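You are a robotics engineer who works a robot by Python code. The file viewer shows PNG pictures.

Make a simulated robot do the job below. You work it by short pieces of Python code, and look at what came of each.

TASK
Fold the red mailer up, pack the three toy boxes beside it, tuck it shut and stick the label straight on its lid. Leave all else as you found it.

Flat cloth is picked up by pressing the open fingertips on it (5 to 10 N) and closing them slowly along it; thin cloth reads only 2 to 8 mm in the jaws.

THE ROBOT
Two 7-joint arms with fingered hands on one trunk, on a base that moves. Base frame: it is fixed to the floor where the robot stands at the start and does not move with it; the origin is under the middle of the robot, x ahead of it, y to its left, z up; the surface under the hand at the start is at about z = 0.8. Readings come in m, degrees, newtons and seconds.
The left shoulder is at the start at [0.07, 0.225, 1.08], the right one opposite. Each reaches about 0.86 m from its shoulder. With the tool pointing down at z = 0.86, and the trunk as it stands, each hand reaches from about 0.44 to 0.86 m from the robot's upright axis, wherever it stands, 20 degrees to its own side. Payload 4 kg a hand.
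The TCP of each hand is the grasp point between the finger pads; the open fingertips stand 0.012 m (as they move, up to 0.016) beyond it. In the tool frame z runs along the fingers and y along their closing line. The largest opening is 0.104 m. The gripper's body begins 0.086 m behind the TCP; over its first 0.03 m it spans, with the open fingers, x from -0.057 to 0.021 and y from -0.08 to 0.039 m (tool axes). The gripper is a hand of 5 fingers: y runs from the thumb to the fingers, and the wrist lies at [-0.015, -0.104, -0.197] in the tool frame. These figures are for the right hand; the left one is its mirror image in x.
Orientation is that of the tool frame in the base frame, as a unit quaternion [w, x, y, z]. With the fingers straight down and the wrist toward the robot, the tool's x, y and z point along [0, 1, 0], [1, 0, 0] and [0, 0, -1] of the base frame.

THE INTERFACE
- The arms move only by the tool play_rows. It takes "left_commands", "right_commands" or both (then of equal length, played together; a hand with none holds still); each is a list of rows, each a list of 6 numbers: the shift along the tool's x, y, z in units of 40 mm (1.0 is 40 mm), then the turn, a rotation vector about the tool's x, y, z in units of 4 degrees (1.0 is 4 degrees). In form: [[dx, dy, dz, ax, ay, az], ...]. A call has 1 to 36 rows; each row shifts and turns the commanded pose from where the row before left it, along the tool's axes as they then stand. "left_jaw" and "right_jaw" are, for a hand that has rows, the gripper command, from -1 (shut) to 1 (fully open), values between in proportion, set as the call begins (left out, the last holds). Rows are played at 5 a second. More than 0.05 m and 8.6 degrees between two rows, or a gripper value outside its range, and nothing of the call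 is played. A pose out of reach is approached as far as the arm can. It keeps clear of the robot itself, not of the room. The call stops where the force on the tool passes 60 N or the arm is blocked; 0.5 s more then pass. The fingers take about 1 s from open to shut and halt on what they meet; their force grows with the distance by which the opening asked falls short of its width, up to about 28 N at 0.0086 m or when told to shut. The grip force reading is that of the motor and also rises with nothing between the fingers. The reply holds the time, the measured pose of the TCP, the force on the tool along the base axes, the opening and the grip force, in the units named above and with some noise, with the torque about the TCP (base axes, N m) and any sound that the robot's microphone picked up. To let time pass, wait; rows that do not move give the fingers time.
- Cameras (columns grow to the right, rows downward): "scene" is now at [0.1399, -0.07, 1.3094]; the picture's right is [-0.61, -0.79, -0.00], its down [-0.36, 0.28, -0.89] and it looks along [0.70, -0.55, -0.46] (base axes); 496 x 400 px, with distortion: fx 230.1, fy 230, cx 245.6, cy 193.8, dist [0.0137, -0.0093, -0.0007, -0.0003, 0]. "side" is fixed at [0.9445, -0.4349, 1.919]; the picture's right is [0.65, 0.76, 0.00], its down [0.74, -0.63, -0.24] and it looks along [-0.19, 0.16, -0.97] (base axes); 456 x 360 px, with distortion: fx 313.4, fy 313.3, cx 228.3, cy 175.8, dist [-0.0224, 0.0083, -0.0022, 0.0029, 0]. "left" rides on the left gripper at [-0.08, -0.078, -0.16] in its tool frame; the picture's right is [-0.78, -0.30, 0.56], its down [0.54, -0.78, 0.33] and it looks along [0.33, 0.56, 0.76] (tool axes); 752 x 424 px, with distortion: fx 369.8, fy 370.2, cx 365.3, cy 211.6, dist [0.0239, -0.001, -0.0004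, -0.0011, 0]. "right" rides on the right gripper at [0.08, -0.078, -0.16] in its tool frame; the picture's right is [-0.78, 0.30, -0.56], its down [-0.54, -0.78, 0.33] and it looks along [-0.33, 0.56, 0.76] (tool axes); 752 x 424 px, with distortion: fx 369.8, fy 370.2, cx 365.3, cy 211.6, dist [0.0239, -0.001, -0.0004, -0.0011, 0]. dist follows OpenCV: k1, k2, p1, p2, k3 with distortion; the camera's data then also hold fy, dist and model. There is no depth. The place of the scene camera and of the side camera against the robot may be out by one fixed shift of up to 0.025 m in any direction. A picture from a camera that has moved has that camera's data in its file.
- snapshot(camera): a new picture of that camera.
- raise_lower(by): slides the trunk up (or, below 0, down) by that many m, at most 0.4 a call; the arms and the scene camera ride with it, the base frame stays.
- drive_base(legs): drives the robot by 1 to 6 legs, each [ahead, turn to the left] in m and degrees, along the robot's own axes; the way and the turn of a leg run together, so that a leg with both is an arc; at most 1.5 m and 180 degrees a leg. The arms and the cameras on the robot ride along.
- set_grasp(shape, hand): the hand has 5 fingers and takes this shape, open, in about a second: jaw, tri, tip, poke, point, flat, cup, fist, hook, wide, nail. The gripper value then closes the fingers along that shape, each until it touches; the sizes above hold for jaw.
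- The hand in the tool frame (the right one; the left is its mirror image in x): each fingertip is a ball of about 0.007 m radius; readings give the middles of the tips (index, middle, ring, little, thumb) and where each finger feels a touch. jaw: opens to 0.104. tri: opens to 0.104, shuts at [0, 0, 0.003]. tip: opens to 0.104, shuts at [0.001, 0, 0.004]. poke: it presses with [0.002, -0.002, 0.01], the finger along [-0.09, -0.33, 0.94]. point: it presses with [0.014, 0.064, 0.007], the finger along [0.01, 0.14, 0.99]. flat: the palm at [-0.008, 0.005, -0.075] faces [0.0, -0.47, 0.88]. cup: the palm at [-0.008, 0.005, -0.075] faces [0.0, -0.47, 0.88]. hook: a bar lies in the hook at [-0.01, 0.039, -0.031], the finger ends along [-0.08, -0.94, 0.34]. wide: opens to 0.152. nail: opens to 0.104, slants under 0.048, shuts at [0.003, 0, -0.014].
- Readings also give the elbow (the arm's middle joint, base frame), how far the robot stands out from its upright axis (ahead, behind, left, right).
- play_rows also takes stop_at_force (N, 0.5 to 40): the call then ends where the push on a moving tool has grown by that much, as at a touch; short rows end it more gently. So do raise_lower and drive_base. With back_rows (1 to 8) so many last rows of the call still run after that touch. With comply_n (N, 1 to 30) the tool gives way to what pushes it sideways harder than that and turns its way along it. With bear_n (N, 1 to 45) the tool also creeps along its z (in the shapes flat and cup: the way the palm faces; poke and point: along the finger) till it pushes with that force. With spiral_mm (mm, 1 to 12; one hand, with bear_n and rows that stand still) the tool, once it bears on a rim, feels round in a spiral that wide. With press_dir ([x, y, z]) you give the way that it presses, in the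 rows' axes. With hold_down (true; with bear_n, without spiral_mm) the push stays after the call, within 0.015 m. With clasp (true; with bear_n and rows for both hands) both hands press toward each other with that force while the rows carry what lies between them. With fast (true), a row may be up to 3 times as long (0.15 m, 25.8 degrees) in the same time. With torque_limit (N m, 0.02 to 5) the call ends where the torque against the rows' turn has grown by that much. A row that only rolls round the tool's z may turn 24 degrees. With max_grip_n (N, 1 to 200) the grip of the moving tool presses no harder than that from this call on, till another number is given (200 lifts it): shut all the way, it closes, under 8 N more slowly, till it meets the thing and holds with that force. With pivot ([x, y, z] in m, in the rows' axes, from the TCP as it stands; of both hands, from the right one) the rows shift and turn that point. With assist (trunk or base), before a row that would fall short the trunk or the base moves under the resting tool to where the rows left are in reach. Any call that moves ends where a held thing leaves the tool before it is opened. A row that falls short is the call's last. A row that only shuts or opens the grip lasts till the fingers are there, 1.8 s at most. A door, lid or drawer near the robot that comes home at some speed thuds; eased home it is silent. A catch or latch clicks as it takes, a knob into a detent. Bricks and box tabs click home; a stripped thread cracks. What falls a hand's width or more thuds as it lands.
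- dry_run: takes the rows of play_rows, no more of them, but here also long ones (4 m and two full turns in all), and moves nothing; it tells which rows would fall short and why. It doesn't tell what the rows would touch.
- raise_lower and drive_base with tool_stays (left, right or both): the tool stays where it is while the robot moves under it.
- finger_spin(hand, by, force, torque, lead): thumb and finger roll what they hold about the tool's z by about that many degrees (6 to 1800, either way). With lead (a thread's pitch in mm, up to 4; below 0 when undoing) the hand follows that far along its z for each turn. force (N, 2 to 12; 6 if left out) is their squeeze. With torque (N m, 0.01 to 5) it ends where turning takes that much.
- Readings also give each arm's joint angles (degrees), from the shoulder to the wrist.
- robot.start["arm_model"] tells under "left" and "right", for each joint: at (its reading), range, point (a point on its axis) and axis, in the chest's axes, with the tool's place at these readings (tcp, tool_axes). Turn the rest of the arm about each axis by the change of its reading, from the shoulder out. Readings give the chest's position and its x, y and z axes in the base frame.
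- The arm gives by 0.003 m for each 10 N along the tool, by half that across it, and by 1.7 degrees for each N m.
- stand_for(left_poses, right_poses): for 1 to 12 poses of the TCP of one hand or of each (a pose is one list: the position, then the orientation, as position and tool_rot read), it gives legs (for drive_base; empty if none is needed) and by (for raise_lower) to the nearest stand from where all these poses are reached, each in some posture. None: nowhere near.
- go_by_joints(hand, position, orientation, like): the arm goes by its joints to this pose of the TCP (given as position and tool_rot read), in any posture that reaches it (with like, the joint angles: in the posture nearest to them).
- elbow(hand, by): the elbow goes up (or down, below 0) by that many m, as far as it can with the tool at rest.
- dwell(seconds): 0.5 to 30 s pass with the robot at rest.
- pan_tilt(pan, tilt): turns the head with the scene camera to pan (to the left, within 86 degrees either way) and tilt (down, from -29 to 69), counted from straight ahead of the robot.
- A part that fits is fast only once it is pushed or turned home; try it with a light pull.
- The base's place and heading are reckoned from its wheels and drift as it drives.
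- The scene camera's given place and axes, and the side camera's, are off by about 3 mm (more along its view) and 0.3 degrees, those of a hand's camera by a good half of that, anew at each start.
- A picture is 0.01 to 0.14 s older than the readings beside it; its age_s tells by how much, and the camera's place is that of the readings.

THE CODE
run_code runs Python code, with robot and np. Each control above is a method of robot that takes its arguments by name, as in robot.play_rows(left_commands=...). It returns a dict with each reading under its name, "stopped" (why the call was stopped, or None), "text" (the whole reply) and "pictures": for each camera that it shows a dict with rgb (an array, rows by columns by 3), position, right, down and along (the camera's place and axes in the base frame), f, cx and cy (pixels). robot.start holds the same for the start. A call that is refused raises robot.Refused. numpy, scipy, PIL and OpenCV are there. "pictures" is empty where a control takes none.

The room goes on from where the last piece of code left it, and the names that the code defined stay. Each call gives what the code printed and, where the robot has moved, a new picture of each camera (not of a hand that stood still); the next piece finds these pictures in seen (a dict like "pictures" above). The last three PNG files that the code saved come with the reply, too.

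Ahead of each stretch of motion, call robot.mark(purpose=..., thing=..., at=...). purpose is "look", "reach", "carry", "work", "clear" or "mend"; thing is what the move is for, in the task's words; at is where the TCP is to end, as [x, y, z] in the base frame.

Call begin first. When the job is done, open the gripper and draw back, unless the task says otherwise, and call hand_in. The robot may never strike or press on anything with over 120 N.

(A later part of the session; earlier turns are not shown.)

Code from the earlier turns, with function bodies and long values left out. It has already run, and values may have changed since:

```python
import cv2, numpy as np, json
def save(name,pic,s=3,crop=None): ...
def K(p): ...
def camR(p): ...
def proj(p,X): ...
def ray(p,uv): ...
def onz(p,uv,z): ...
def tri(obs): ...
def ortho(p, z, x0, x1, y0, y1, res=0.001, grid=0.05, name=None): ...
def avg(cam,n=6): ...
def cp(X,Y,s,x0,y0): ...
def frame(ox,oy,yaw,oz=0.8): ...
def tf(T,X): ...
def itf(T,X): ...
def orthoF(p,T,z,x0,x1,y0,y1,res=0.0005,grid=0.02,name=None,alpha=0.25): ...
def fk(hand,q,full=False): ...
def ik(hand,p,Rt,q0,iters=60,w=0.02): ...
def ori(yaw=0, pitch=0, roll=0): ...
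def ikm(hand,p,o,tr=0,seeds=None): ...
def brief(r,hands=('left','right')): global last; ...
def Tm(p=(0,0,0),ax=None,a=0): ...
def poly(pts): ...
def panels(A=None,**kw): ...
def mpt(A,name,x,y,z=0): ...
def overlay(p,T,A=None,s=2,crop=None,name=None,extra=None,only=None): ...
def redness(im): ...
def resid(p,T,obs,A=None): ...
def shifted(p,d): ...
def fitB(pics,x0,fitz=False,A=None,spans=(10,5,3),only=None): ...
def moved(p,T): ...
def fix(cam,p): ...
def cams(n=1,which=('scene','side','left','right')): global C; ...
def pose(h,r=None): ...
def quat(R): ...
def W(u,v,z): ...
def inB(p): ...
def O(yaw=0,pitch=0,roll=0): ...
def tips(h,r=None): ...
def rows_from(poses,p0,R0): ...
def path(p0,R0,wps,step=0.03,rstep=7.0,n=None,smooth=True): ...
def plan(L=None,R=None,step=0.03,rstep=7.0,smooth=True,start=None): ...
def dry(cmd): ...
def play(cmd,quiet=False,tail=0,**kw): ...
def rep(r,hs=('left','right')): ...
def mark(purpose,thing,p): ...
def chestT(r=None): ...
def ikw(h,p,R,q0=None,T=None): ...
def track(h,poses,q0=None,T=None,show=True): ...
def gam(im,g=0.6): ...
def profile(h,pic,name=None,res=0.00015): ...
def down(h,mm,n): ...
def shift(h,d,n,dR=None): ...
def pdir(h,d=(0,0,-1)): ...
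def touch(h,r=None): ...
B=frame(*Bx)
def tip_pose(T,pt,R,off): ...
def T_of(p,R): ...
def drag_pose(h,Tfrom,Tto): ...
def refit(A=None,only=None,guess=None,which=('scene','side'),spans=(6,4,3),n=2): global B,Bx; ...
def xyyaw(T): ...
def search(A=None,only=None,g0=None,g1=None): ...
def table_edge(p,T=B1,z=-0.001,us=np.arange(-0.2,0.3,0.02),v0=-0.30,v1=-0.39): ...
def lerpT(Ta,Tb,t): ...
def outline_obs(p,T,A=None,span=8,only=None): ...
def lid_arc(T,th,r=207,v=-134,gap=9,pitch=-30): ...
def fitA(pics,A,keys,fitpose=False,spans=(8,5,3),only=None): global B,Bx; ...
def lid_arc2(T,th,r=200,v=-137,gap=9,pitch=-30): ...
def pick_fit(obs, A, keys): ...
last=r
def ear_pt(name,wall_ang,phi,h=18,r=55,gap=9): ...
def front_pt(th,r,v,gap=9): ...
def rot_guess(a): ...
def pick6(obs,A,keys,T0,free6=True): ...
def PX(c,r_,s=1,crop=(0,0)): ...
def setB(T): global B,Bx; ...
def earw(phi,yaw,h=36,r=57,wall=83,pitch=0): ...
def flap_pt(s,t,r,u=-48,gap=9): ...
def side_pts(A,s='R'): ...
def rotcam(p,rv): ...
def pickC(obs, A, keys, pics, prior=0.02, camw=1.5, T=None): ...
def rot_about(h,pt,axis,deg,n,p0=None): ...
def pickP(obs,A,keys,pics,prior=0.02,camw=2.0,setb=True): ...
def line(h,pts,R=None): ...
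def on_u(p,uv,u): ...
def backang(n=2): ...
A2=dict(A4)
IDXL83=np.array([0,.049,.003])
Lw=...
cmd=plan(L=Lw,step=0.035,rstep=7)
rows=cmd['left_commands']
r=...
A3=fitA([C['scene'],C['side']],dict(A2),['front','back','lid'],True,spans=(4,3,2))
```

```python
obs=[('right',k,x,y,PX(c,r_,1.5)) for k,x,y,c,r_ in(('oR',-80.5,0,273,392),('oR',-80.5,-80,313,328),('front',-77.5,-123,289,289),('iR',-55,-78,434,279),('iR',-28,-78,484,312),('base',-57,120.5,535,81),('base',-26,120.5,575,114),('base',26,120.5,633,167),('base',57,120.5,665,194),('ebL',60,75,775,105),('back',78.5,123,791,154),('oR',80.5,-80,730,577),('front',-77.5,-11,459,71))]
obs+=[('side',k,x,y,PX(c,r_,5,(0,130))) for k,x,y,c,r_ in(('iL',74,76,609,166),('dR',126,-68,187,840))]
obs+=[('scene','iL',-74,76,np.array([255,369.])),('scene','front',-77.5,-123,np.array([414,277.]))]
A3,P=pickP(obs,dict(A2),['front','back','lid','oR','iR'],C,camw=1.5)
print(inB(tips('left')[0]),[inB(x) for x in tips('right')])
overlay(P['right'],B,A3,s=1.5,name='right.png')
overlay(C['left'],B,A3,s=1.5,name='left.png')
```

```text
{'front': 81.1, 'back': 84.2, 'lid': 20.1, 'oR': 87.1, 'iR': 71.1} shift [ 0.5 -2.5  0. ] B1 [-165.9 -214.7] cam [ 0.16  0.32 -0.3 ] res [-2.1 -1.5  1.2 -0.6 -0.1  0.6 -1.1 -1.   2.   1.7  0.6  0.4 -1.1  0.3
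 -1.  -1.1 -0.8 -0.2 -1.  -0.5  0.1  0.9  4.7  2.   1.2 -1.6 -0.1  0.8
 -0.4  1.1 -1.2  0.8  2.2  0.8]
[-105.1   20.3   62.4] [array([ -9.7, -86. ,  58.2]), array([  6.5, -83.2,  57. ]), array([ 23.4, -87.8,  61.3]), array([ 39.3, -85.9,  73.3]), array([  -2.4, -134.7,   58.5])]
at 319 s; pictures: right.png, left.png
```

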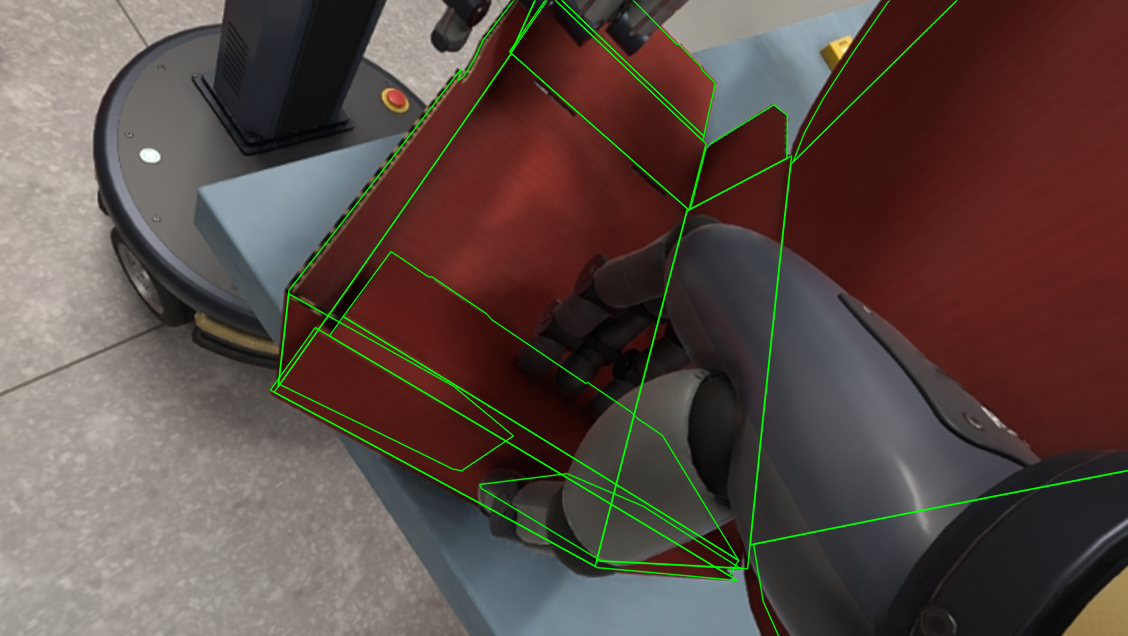

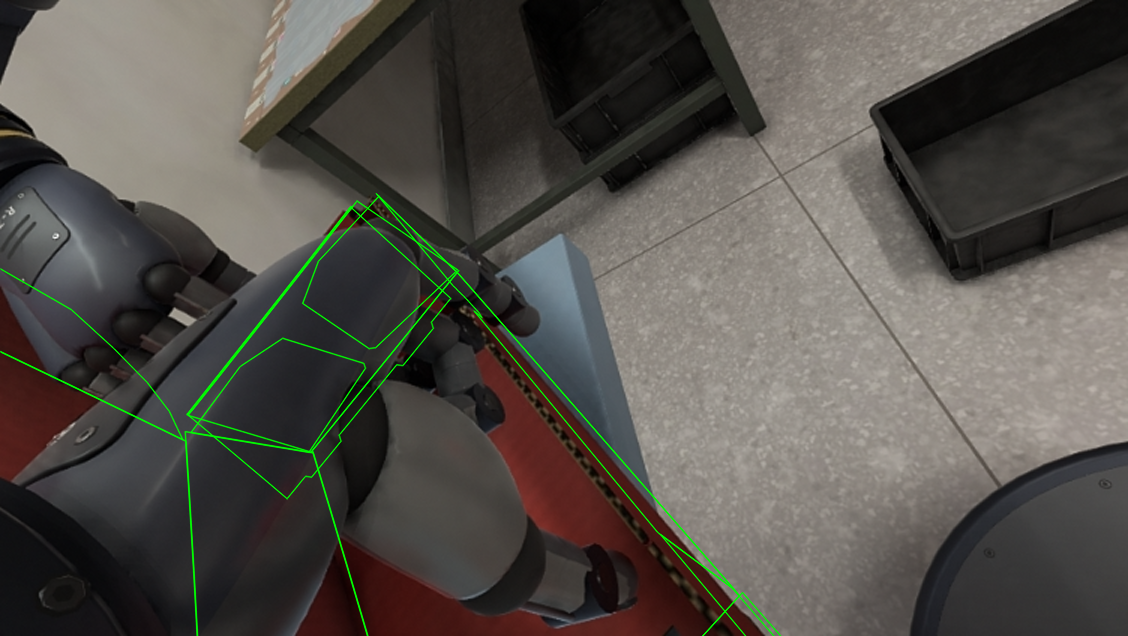

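```python
A2=A3
mark('work','front wall of the red mailer',pose('left')[0]+B[:3,0]*0.02)
r=play(shift('left',(20,0,0),4),tail=1,stop_at_force=5)
mark('work','right side wall of the red mailer (pinch it shut)',W(-3,-120,34))
r=play(shift('right',(0,0,-17),4),tail=1,stop_at_force=12,max_grip_n=10)
cams(1)
overlay(C['right'],B,dict(A2,front=88),s=1.5,name='right.png')
```

```text
t 320.0 stopped: None base [0.1768, -0.5999, 8.2] chest z 1.2392
  > left_touch: [[0.005, 0.0453, 0.0006], -, -, -, -]
  > right_touch: [[0.0061, 0.0212, 0.0081], [-0.0071, 0.0252, 0.012], -, -, [-0.0004, -0.0186, 0.0034]]
  > left joints allow a turn about the tool's z of: [90.0, -40.0]
  > stops so far: 1, the hardest at 64 N
  left tcp [-66.9  66.9  61.7] F [-1.4  1.2  1.3] w 0.0812 g 0.1 idx [-84.4  21.8  63.7] thumb [-49.3 112.4  53.8] q [ 24   2 -74 111  27 -71  -1] elb [ 86. 454. 138.]
t 321.2 stopped: None base [0.1768, -0.5999, 8.2] chest z 1.2392
  > left_touch: [[0.0063, 0.0461, 0.0012], -, -, -, -]
  > right_touch: [[0.0066, 0.0199, 0.0068], -, -, -, [-0.0002, -0.019, 0.003]]
  > right joints allow a turn about the tool's z of: [180.0, -110.0]
  > stops so far: 1, the hardest at 64 N
  right tcp [  -4.5 -109.5   45.4] F [ 0.2 -0.9  1.8] w 0.035 g 0.9 idx [-11.  -85.1  42.3] thumb [  -3.9 -135.6   42.7] q [ 16  53 -21  95  91 -98 -98] elb [-289. -146.  244.]
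at 321 s; pictures: scene, right, left, side, right.png
```

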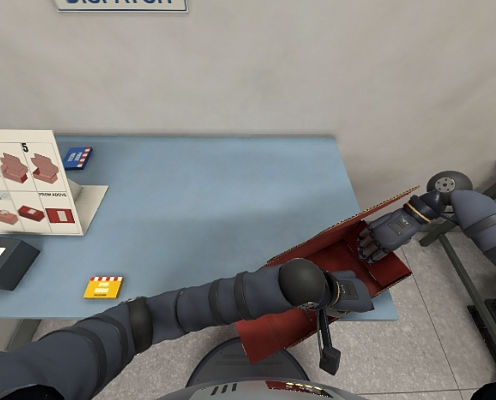

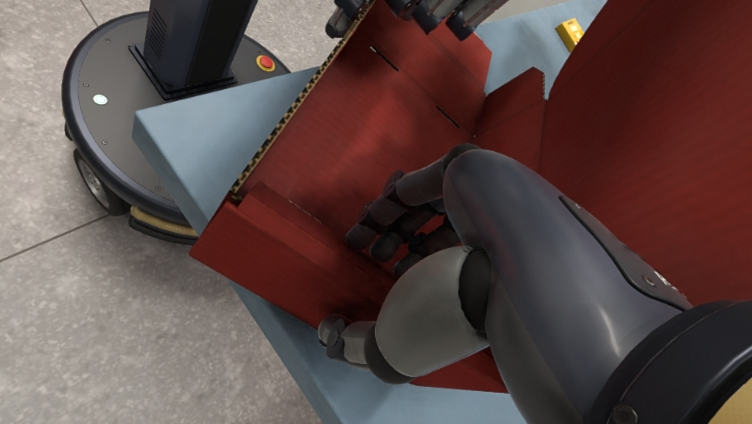

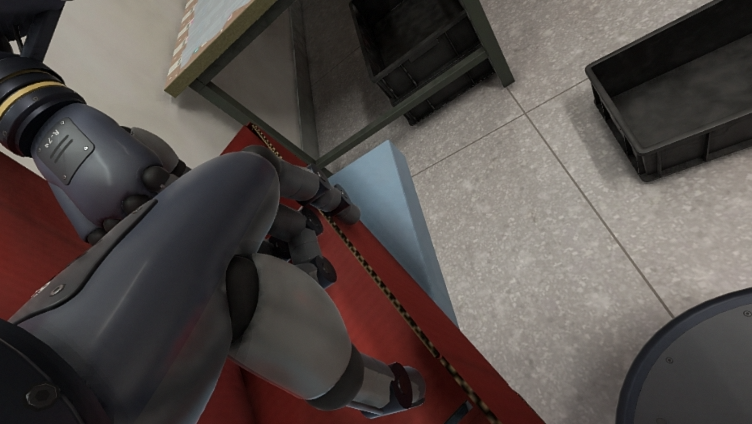

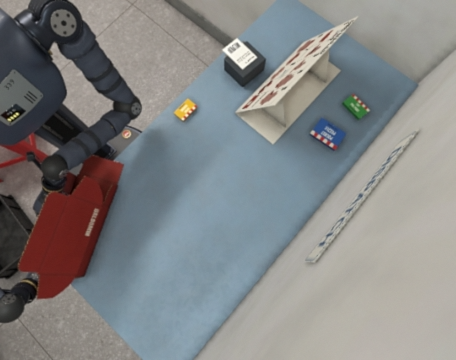

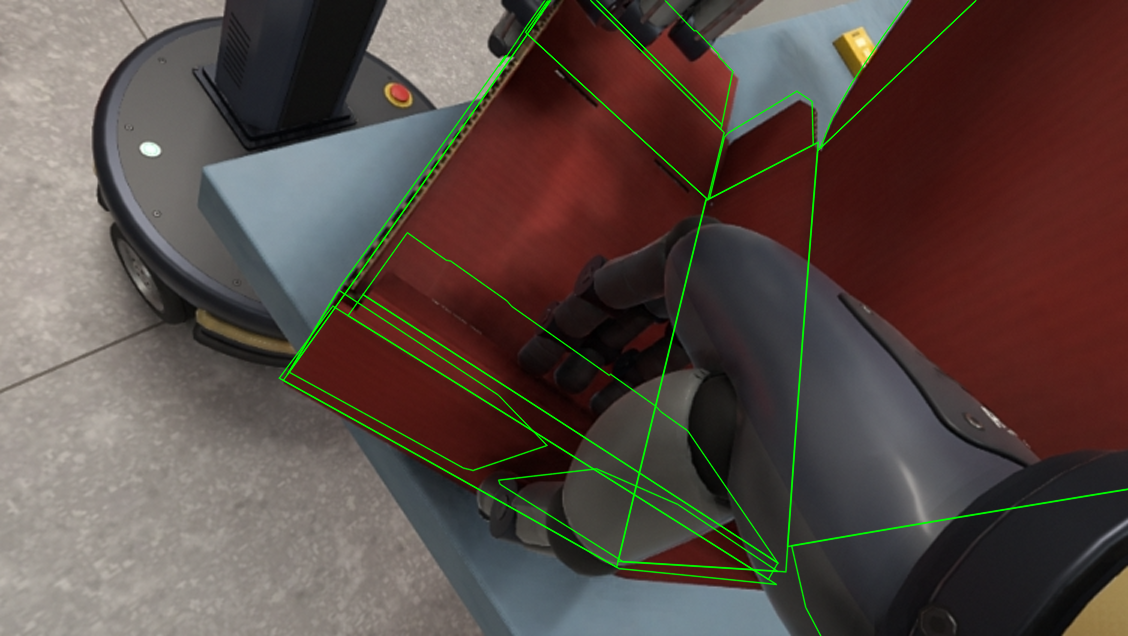

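```python
r=play(line('right',[(-4.5,-114,40),(-4.5,-118,35),(-4.5,-120,33)]),right_jaw=-1,max_grip_n=20,tail=5,stop_at_force=18)
cams(2)
save('right.png',gam(C['right']['rgb'],0.7),s=3,crop=(150,150,520,424))
save('scene_o.png',gam(C['scene']['rgb'],0.55),s=10,crop=(325,205,430,305))
```

```text
t 323.5 stopped: None base [0.1768, -0.5999, 8.2] chest z 1.2393
  > left_mean force: [-0.2, -0.1, 0.0]
  > right_mean force: [0.39, -0.66, 1.26]
  > right_touch: [[0.0056, 0.0073, 0.0036], [-0.01, 0.0069, 0.002], -, -, [0.0008, -0.0023, 0.0011]]
  > right joints allow a turn about the tool's z of: [180.0, -110.0]
  > stops so far: 1, the hardest at 64 N
  right tcp [  -4.7 -121.    33.7] F [ 0.4 -0.6  4.1] w 0.0134 g 20.1 idx [ -10.6 -109.3   30.5] thumb [  -5.6 -127.8   32.5] q [  16   52  -22   92   90  -98 -101] elb [-286. -145.  244.]
at 323 s; pictures: scene, right, side, right.png, scene_o.png
```

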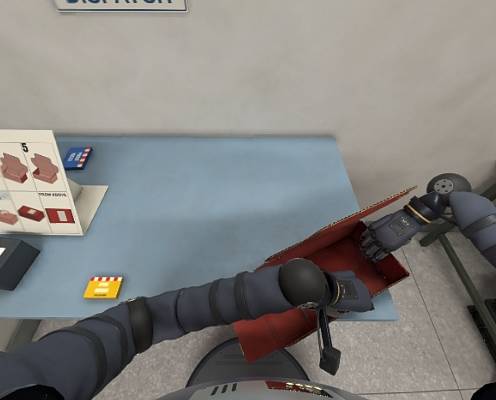

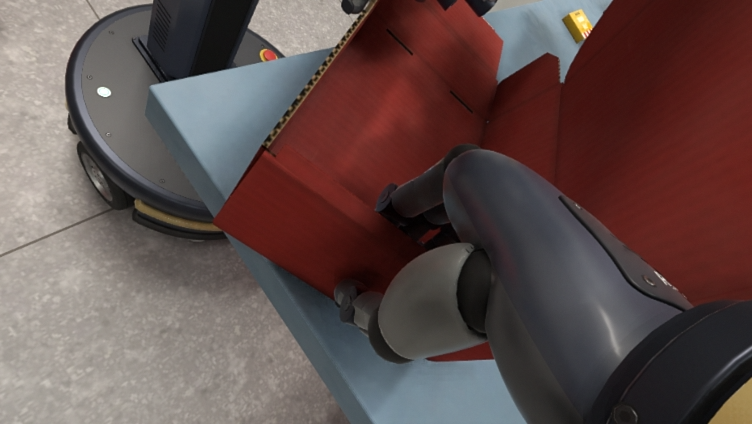

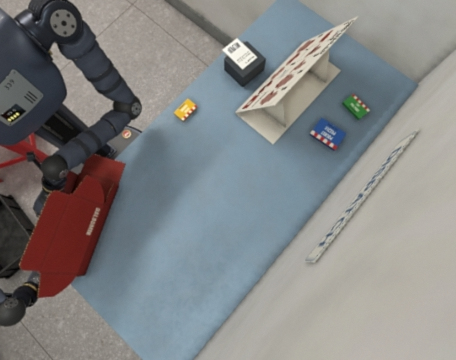

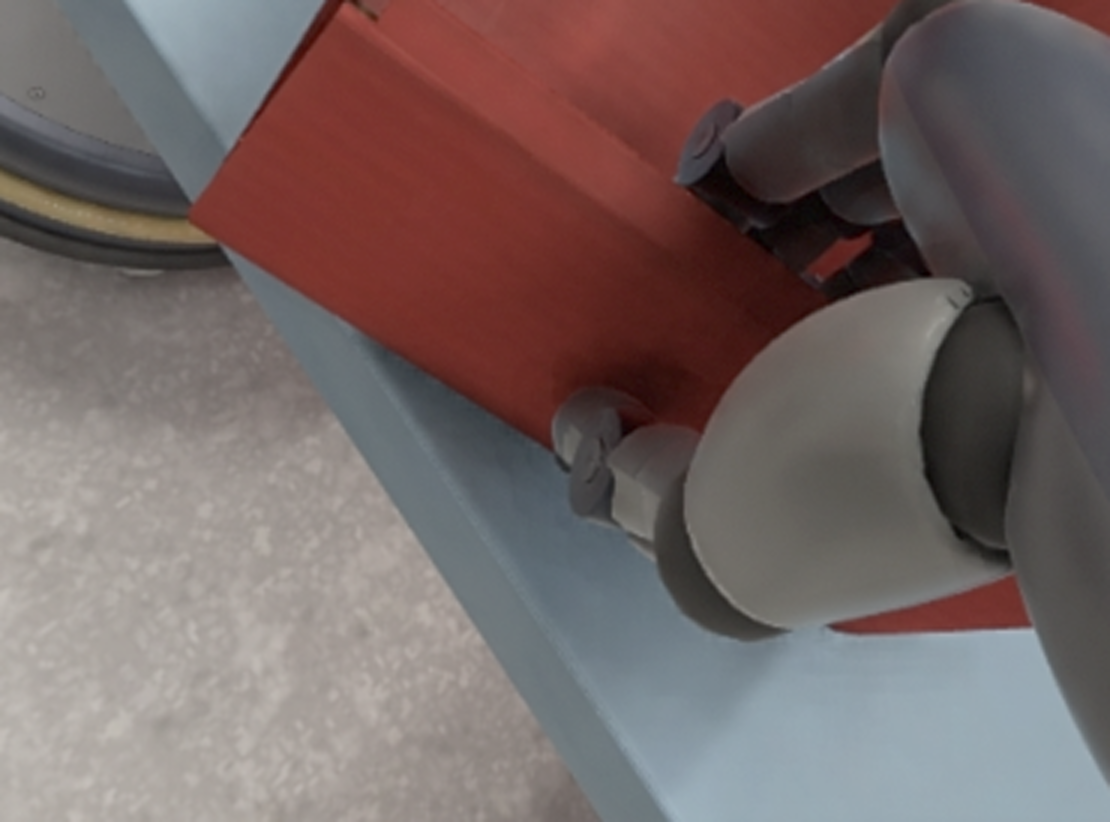

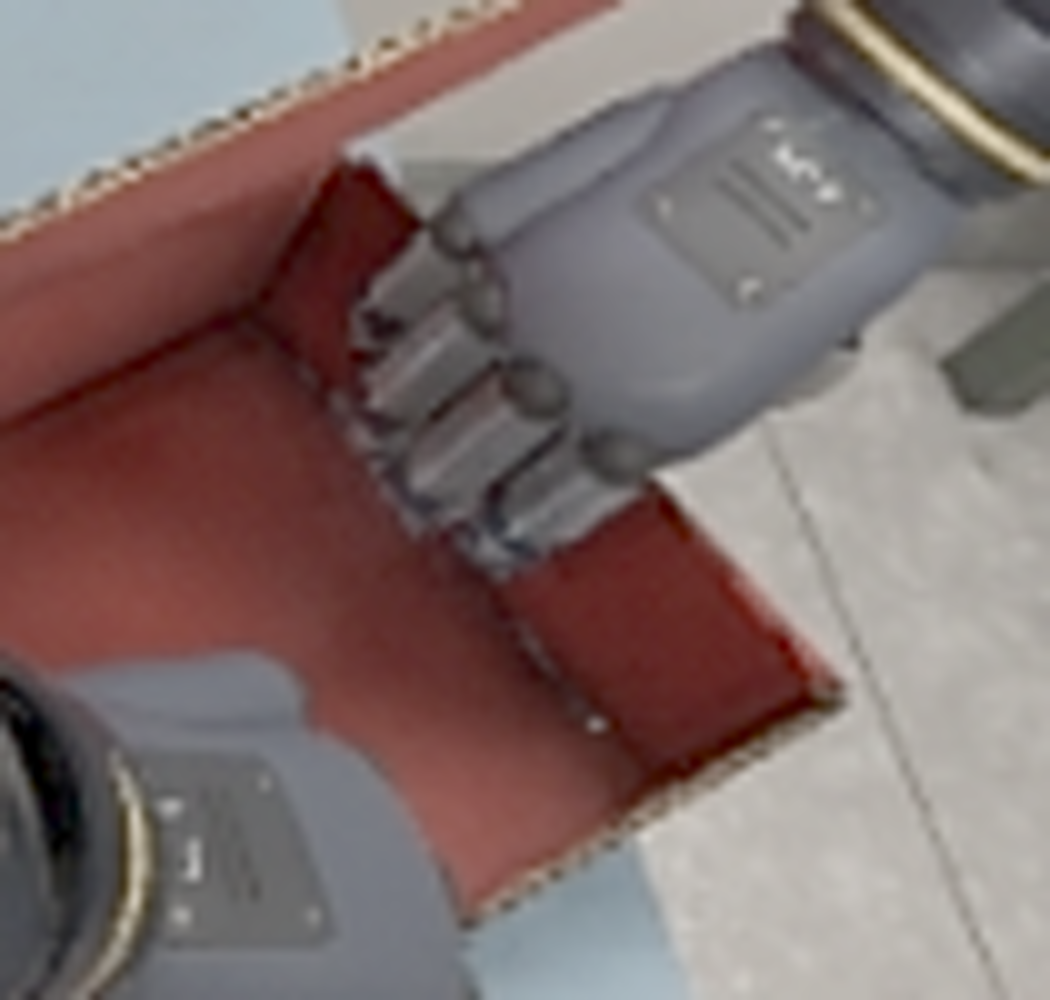

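```python
print([l for l in last['text'].split('\n') if 'sound' in l.lower() or 'click' in l.lower() or 'heard' in l.lower()])
pr,Rr=pose('right'); y0=np.degrees(np.arctan2(*(B[:3,:3].T@Rr)[[1,0],1])); print(y0)
Rw=[(W(-10,-120.5,32),O(y0,4,15))]
track('right',Rw)
mark('work','top of the right side wall (press the tabs home)',W(-10,-120.5,22))
r=play(plan(R=Rw,step=0.01,rstep=4),max_grip_n=8,stop_at_force=15)
if not r['stopped']:
    pd=(pose('right')[1].T@np.array([0,0,-1.])).tolist()
    r=play({'right_commands':[[0]*6]*8},bear_n=25,press_dir=pd)
print([inB(x) for x in tips('right')])
```

```text
[]
91.35960224665232
[ -10. -120.   32.] [ 40  56 -56  80 104 -97 -96] 0.0 0.0 elb [-237. -177.  294.]
t 324.8 stopped: None base [0.1768, -0.5999, 8.2] chest z 1.2399
  > left_touch: [[0.0059, 0.0469, -0.0121], -, -, -, -]
  > right_touch: [[0.0067, 0.0054, 0.0032], [-0.0099, 0.0046, 0.0026], -, -, [0.0004, -0.0027, 0.0023]]
  > right joints allow a turn about the tool's z of: [170.0, -90.0]
  > stops so far: 1, the hardest at 64 N
  right tcp [  -8.3 -119.9   31.8] F [2.7 0.8 3.1] w 0.0104 g 8.3 idx [ -15.3 -108.4   31.6] thumb [  -8.8 -128.5   29.2] q [  28   49  -34   80   93 -107  -95] elb [-240. -150.  249.]
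t 326.7 stopped: None base [0.1768, -0.5999, 8.2] chest z 1.241
  > left_mean force: [-0.97, -0.65, -0.37]
  > left_touch: [[0.0047, 0.0459, -0.0112], -, -, -, -]
  > right_mean force: [-0.93, 0.21, 11.96]
  > right_touch: [[0.0059, 0.0064, 0.0042], [-0.0139, 0.0068, 0.0086], [-0.0308, 0.0107, 0.0068], -, [0.0007, -0.0044, 0.0017]]
  > right joints allow a turn about the tool's z of: [180.0, -90.0]
  > stops so far: 1, the hardest at 64 N
  right tcp [  -8.8 -118.9   16. ] F [-2.7  0.2 22.1] w 0.0097 g 7.9 idx [ -15.3 -107.4   14.1] thumb [ -11.3 -127.9   14.3] q [  27   48  -34   78   91 -105  -98] elb [-236. -147.  244.]
[array([ -15.3, -107.4,   14.1]), array([   0.6, -107.4,   11.7]), array([  18.2, -104.9,   12.4]), array([  35.4, -108.9,   18.6]), array([ -11.3, -127.9,   14.3])]
at 327 s; pictures: scene, right, left, side
```

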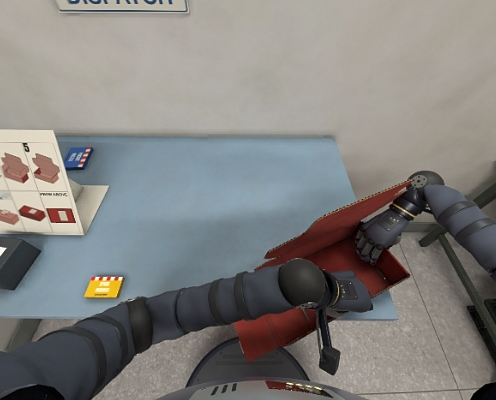

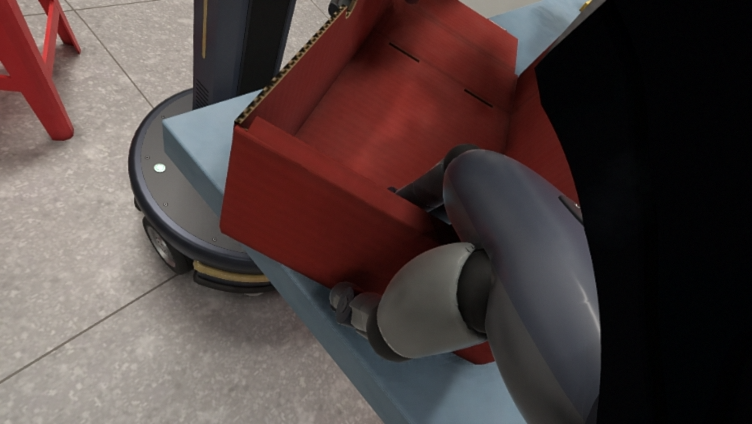

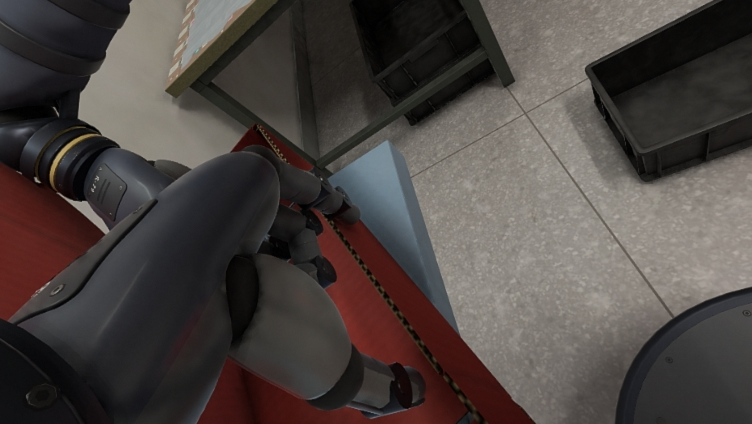

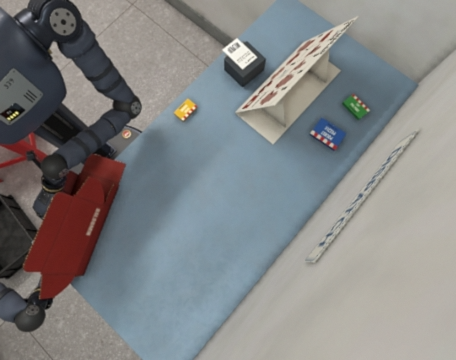

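```python
print(last['text']); print([k for k in last.keys()])
cams(6)
save('scene_o.png',gam(C['scene']['rgb'],0.5),s=12,crop=(335,210,425,300))
save('right.png',gam(C['right']['rgb'],0.6),s=4,crop=(200,80,500,380))
```

```text
clock: 326.7
left_position: [0.4522, -0.7575, 0.8634]
left_tool_rot: [0.052, 0.992, 0.118, 0.007]
left_wrist_force: [0.2, -0.2, 0.1]
left_mean force: [-0.97, -0.65, -0.37]
left_wrist_torque: [-0.01, -0.04, -0.04]
left_gripper_width: 0.0845
left_grip_force: 0.1
left_shape: nail
left_fingertips: [[0.0001, 0.0489, 0.0052], [0.0095, -0.0034, -0.047], [0.025, -0.007, -0.0548], [0.0359, -0.0082, -0.0619], [0.0, -0.0494, 0.0029]]
left_touch: [[0.0047, 0.0459, -0.0112], -, -, -, -]
left_joint angles: [23.8, 2.1, -74.0, 110.7, 26.7, -70.6, -1.3]
left_elbow: [0.357, -0.354, 0.9395]
right_position: [0.6076, -0.8773, 0.817]
right_tool_rot: [-0.123, -0.306, 0.944, -0.004]
right_wrist_force: [-2.3, -1.4, 22.1]
right_mean force: [-0.93, 0.21, 11.96]
right_wrist_torque: [0.44, -0.42, 0.07]
right_gripper_width: 0.0097
right_grip_force: 7.9
right_shape: jaw
right_fingertips: [[0.0055, 0.0114, 0.0041], [-0.0105, 0.011, 0.0027], [-0.0275, 0.0134, -0.002], [-0.0426, 0.0096, -0.0123], [0.0023, -0.0091, 0.0017]]
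right_touch: [[0.0059, 0.0064, 0.0042], [-0.0139, 0.0068, 0.0086], [-0.0308, 0.0107, 0.0068], -, [0.0007, -0.0044, 0.0017]]
right_joint angles: [27.3, 48.0, -34.4, 77.8, 91.2, -105.0, -97.9]
right_elbow: [0.4372, -1.0301, 1.0449]
right joints allow a turn about the tool's z of: [180.0, -90.0]
trunk travel left (down, up): [-0.735, 0.205]
robot x, y, heading: [0.1768, -0.5999, 8.2]
stands out: [0.544, 0.27, 0.308, 0.538]
chest position: [0.1778, -0.5993, 1.241]
chest axes: [[0.9894, 0.1451, 0.0023], [-0.1451, 0.9894, -0.0011], [-0.0024, 0.0007, 1.0]]
head pan, tilt: [0.0, 52.1]
stops so far: 1, the hardest at 64 N
['stopped', 'text', 'clock', 'left_position', 'left_tool_rot', 'left_wrist_force', 'left_mean force', 'left_wrist_torque', 'left_gripper_width', 'left_grip_force', 'left_shape', 'left_fingertips', 'left_touch', 'left_joint angles', 'left_elbow', 'right_position', 'right_tool_rot', 'right_wrist_force', 'right_mean force', 'right_wrist_torque', 'right_gripper_width', 'right_grip_force', 'right_shape', 'right_fingertips', 'right_touch', 'right_joint angles', 'right_elbow', "right joints allow a turn about the tool's z of", 'trunk travel left (down, up)', 'robot x, y, heading', 'stands out', 'chest position', 'chest axes', 'head pan, tilt', 'stops so far', 'pictures']
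at 327 s; pictures: scene_o.png, right.png
```

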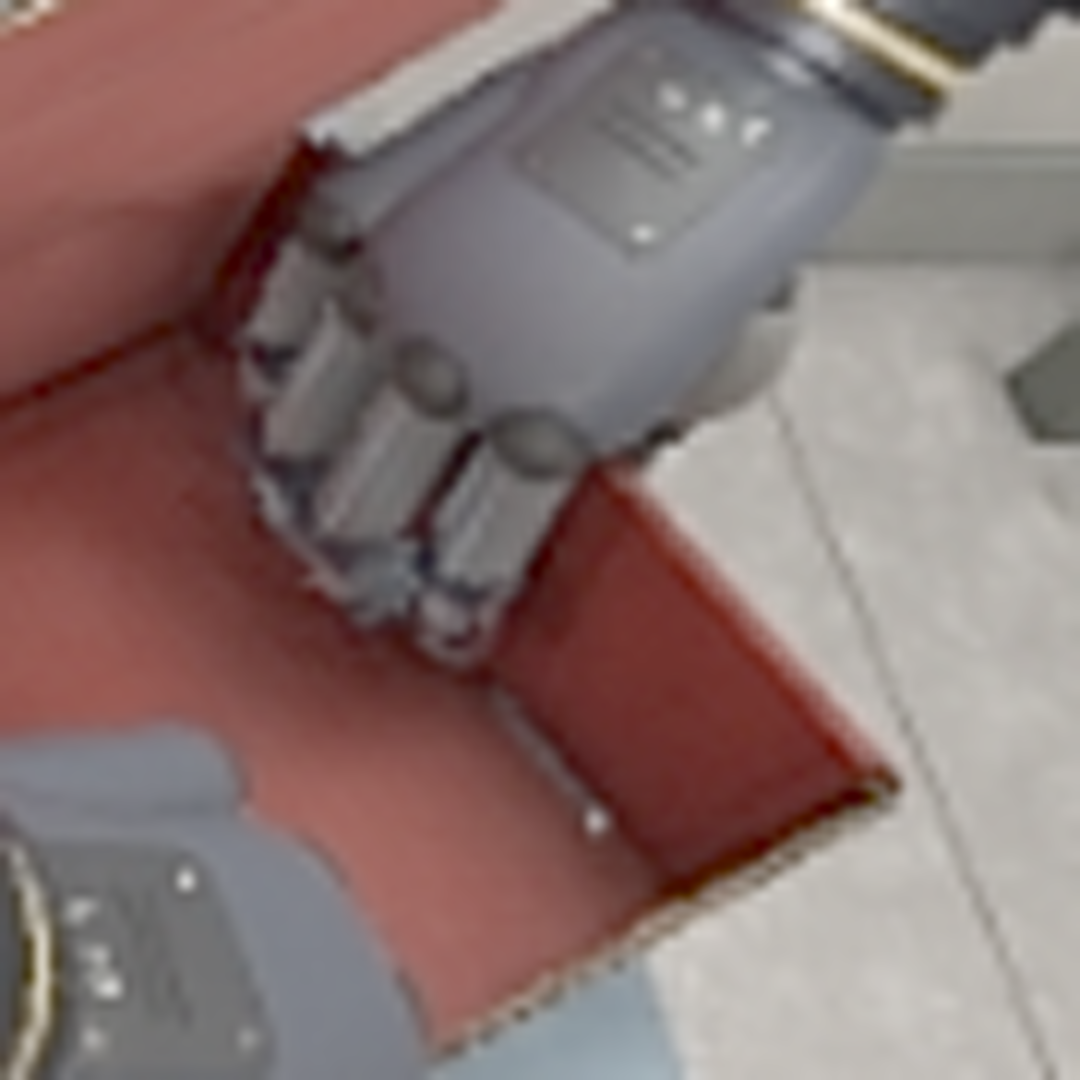

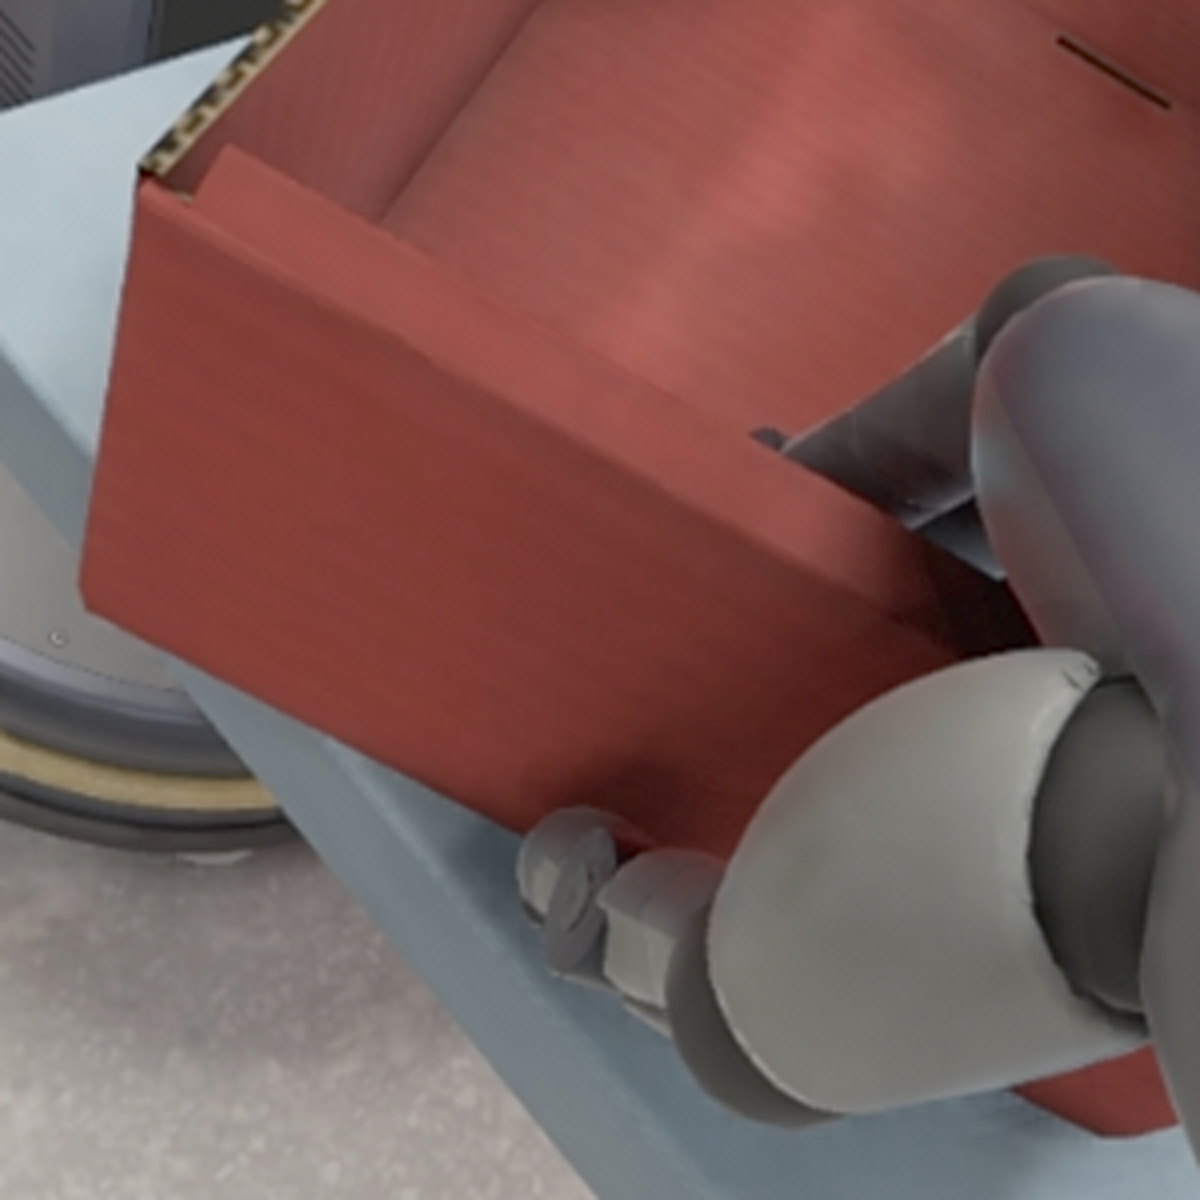

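```python
mark('clear','right side wall of the red mailer',W(-9,-120,26))
r=play(shift('right',(0,0,14),3),right_jaw=-0.5,tail=2)
cams(4)
save('scene_o.png',gam(C['scene']['rgb'],0.5),s=12,crop=(335,210,425,300))
save('right.png',gam(C['right']['rgb'],0.6),s=4,crop=(200,80,500,380))
```

```text
t 328.1 stopped: None base [0.1768, -0.5999, 8.2] chest z 1.2405
  > left_mean force: [-0.49, -0.61, -0.16]
  > right_mean force: [-0.07, 1.28, 0.37]
  > right_touch: [-, [-0.0104, 0.0164, 0.0046], -, -, -]
  > right joints allow a turn about the tool's z of: [180.0, -90.0]
  > stops so far: 1, the hardest at 64 N
  right tcp [  -8.1 -120.5   18.7] F [ 0.3  1.8 -0.2] w 0.0275 g 0.0 idx [-15.8 -97.7  17.9] thumb [  -8.6 -140.8   14.2] q [  29   50  -38   78   94 -104  -96] elb [-239. -151.  253.]
at 328 s; pictures: scene, right, left, side, scene_o.png, right.png
```

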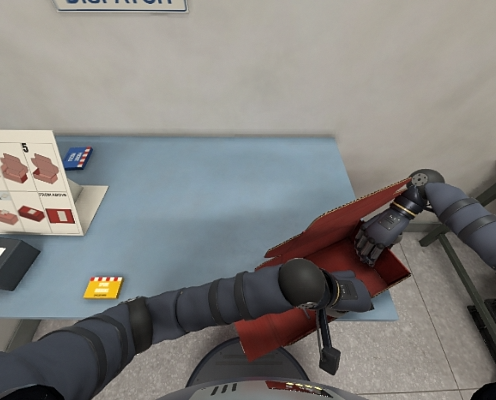

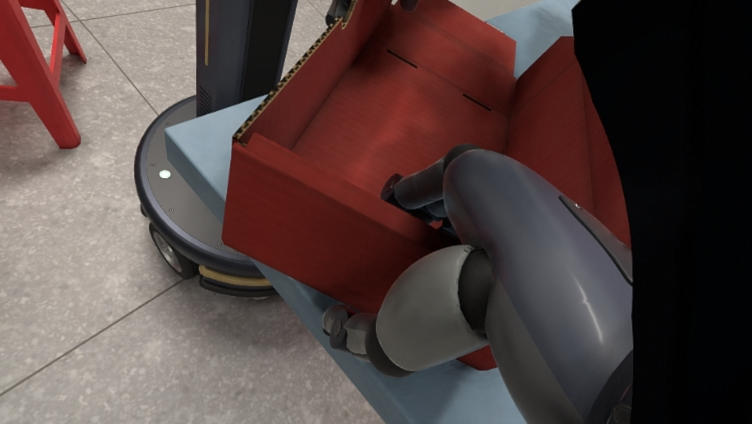

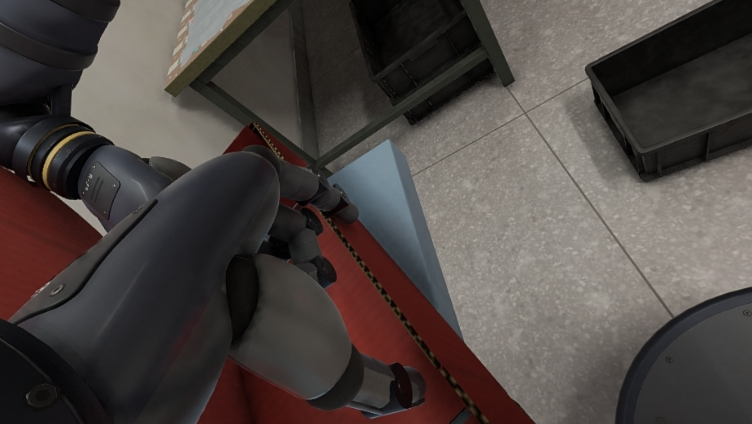

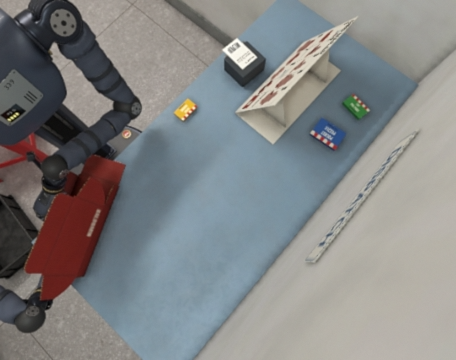

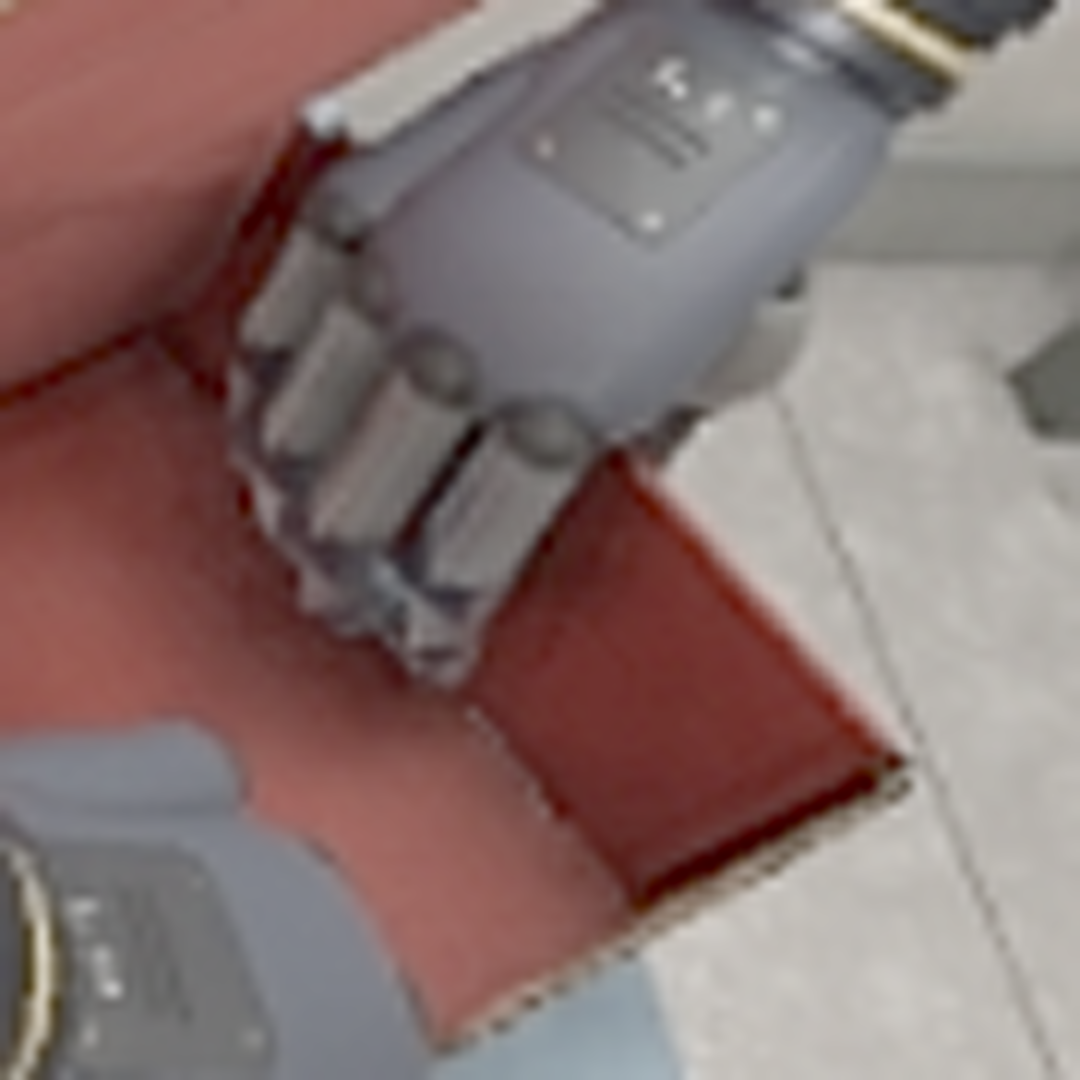

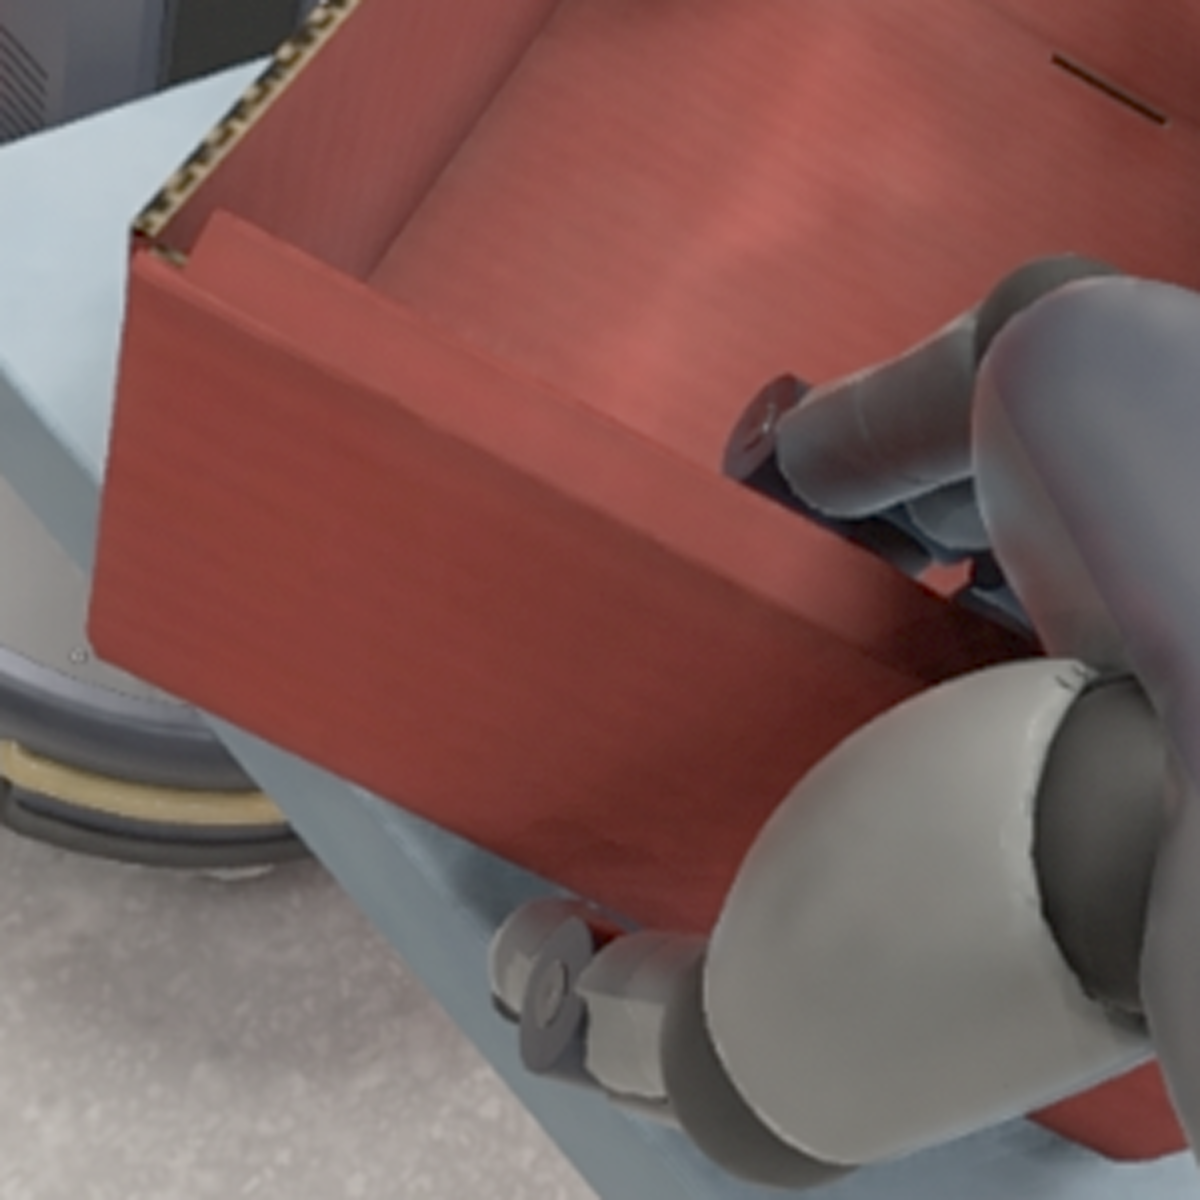

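```python
mark('work','right side wall of the red mailer (hold it against the ears)',W(-8,-120,22))
r=play(shift('right',(0,0,3),1),right_jaw=-1,max_grip_n=12,tail=2)
print([inB(x) for x in tips('right')])
KN=np.array([0,.033,-.0095])   # back of the hooked index
for yw,pt,rl in((-92,18,0),(-98,18,0),(-105,18,0),(-98,28,0)):
    Lw=[tip_pose(B,(-92,10,104),ori(-110,6),IDXL83),tip_pose(B,(-72,-80,112),ori(yw,pt,rl),KN),tip_pose(B,(-70,-119,96),ori(yw,pt,rl),KN),tip_pose(B,(-70,-119,80),ori(yw,pt,rl),KN)]
    p,R=Lw[-1]; print(yw,pt,'wrist',inB(p+R@np.array([.015,-.104,-.197])),'littlePIP',inB(p+R@np.array([.045,.03,-.05])),'side',inB(p+R@np.array([.058,.02,-.1])))
    cmd=plan(L=Lw,step=0.02,rstep=6); r=robot.dry_run(**cmd); print(len(cmd['left_commands']),r['text'][:200])
p,R=pose('right'); print('right side',[inB(p+R@np.array(x)) for x in([.024,.03,-.085],[.021,0,-.11],[.021,-.04,-.14])])
```

```text
t 329.3 stopped: None base [0.1768, -0.5999, 8.2] chest z 1.2405
  > left_mean force: [-0.18, -0.05, 0.1]
  > left_touch: [-, [0.0072, 0.033, -0.0233], -, -, -]
  > right_mean force: [-0.03, 0.28, 0.3]
  > right_touch: [[0.0063, 0.0108, 0.0033], -, -, -, [-0.0006, 0.0, 0.0011]]
  > right joints allow a turn about the tool's z of: [180.0, -90.0]
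  > stops so far: 1, the hardest at 64 N
  right tcp [  -8.2 -120.2   20.8] F [ 0.   0.2 -1.1] w 0.0185 g 12.0 idx [ -15.  -106.    19.9] thumb [  -9.4 -127.    21.3] q [  29   50  -38   78   94 -104  -96] elb [-239. -152.  256.]
[array([ -15. , -106. ,   19.9]), array([   1.5, -103.3,   16.7]), array([  18.8, -105. ,   14.7]), array([  36.7, -103.3,   22.3]), array([  -9.4, -127. ,   21.3])]
-92 18 wrist [-48.4  68.6 216. ] littlePIP [ -24.5 -105.2  117.6] side [-10.6 -80.7 162.1]
11 every row is in reach
left fingertips at the last pose, as now bent (base frame): [[0.566, -0.929, 0.872], [0.539, -0.868, 0.905], [0.549, -0.855, 0.912], [0.557, -0.847, 0.918], [0.516, -0.85, 0.844]
-98 18 wrist [-28.9  65.3 216. ] littlePIP [ -23.3 -110.   117.6] side [ -7.  -87.1 162.1]
11 every row is in reach
left fingertips at the last pose, as now bent (base frame): [[0.564, -0.929, 0.873], [0.544, -0.867, 0.905], [0.555, -0.855, 0.912], [0.564, -0.847, 0.918], [0.523, -0.846, 0.844
-105 18 wrist [ -6.8  58.9 216. ] littlePIP [ -22.6 -115.8  117.6] side [ -3.5 -95.1 162.1]
11 every row is in reach
left fingertips at the last pose, as now bent (base frame): [[0.562, -0.93, 0.872], [0.549, -0.865, 0.905], [0.562, -0.855, 0.911], [0.572, -0.848, 0.918], [0.531, -0.843, 0.843]
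-98 28 wrist [-26.1  85.9 181.2] littlePIP [ -22.4 -103.8  114.4] side [ -5.1 -73.6 153.8]
11 every row is in reach
left fingertips at the last pose, as now bent (base frame): [[0.564, -0.93, 0.876], [0.542, -0.864, 0.896], [0.553, -0.851, 0.902], [0.561, -0.842, 0.908], [0.526, -0.853, 0.831]
right side [array([ -9.7, -96.3, 111. ]), array([  -0. , -127.8,  132.2]), array([   8.1, -169.6,  158.4])]
at 329 s; pictures: scene, right, side
```

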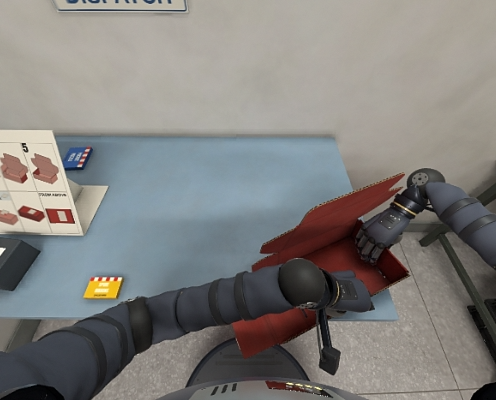

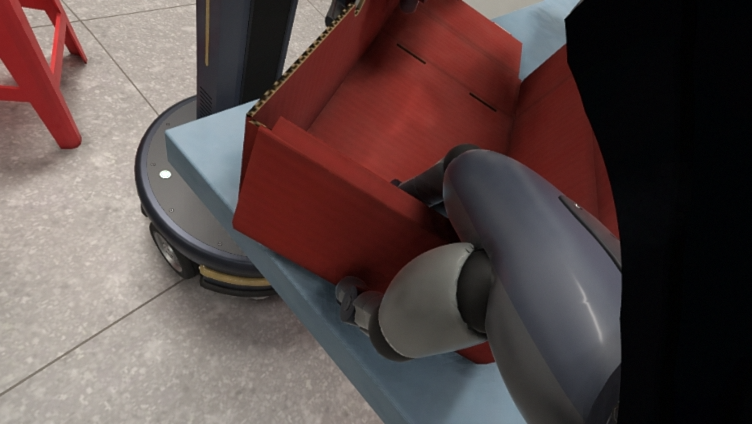

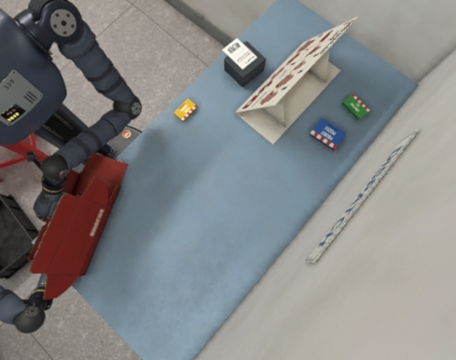

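```python
cams(3)
A3=dict(A2,front=88,back=86,oR=90,sR=85,iR=92)
overlay(C['right'],B,A3,s=1.5,name='right.png')
overlay(C['scene'],B,A3,s=4,crop=(220,160,476,400),name='scene_o.png')
overlay(C['left'],B,A3,s=1.5,name='left.png')
```

```text
at 329 s; pictures: right.png, scene_o.png, left.png
```

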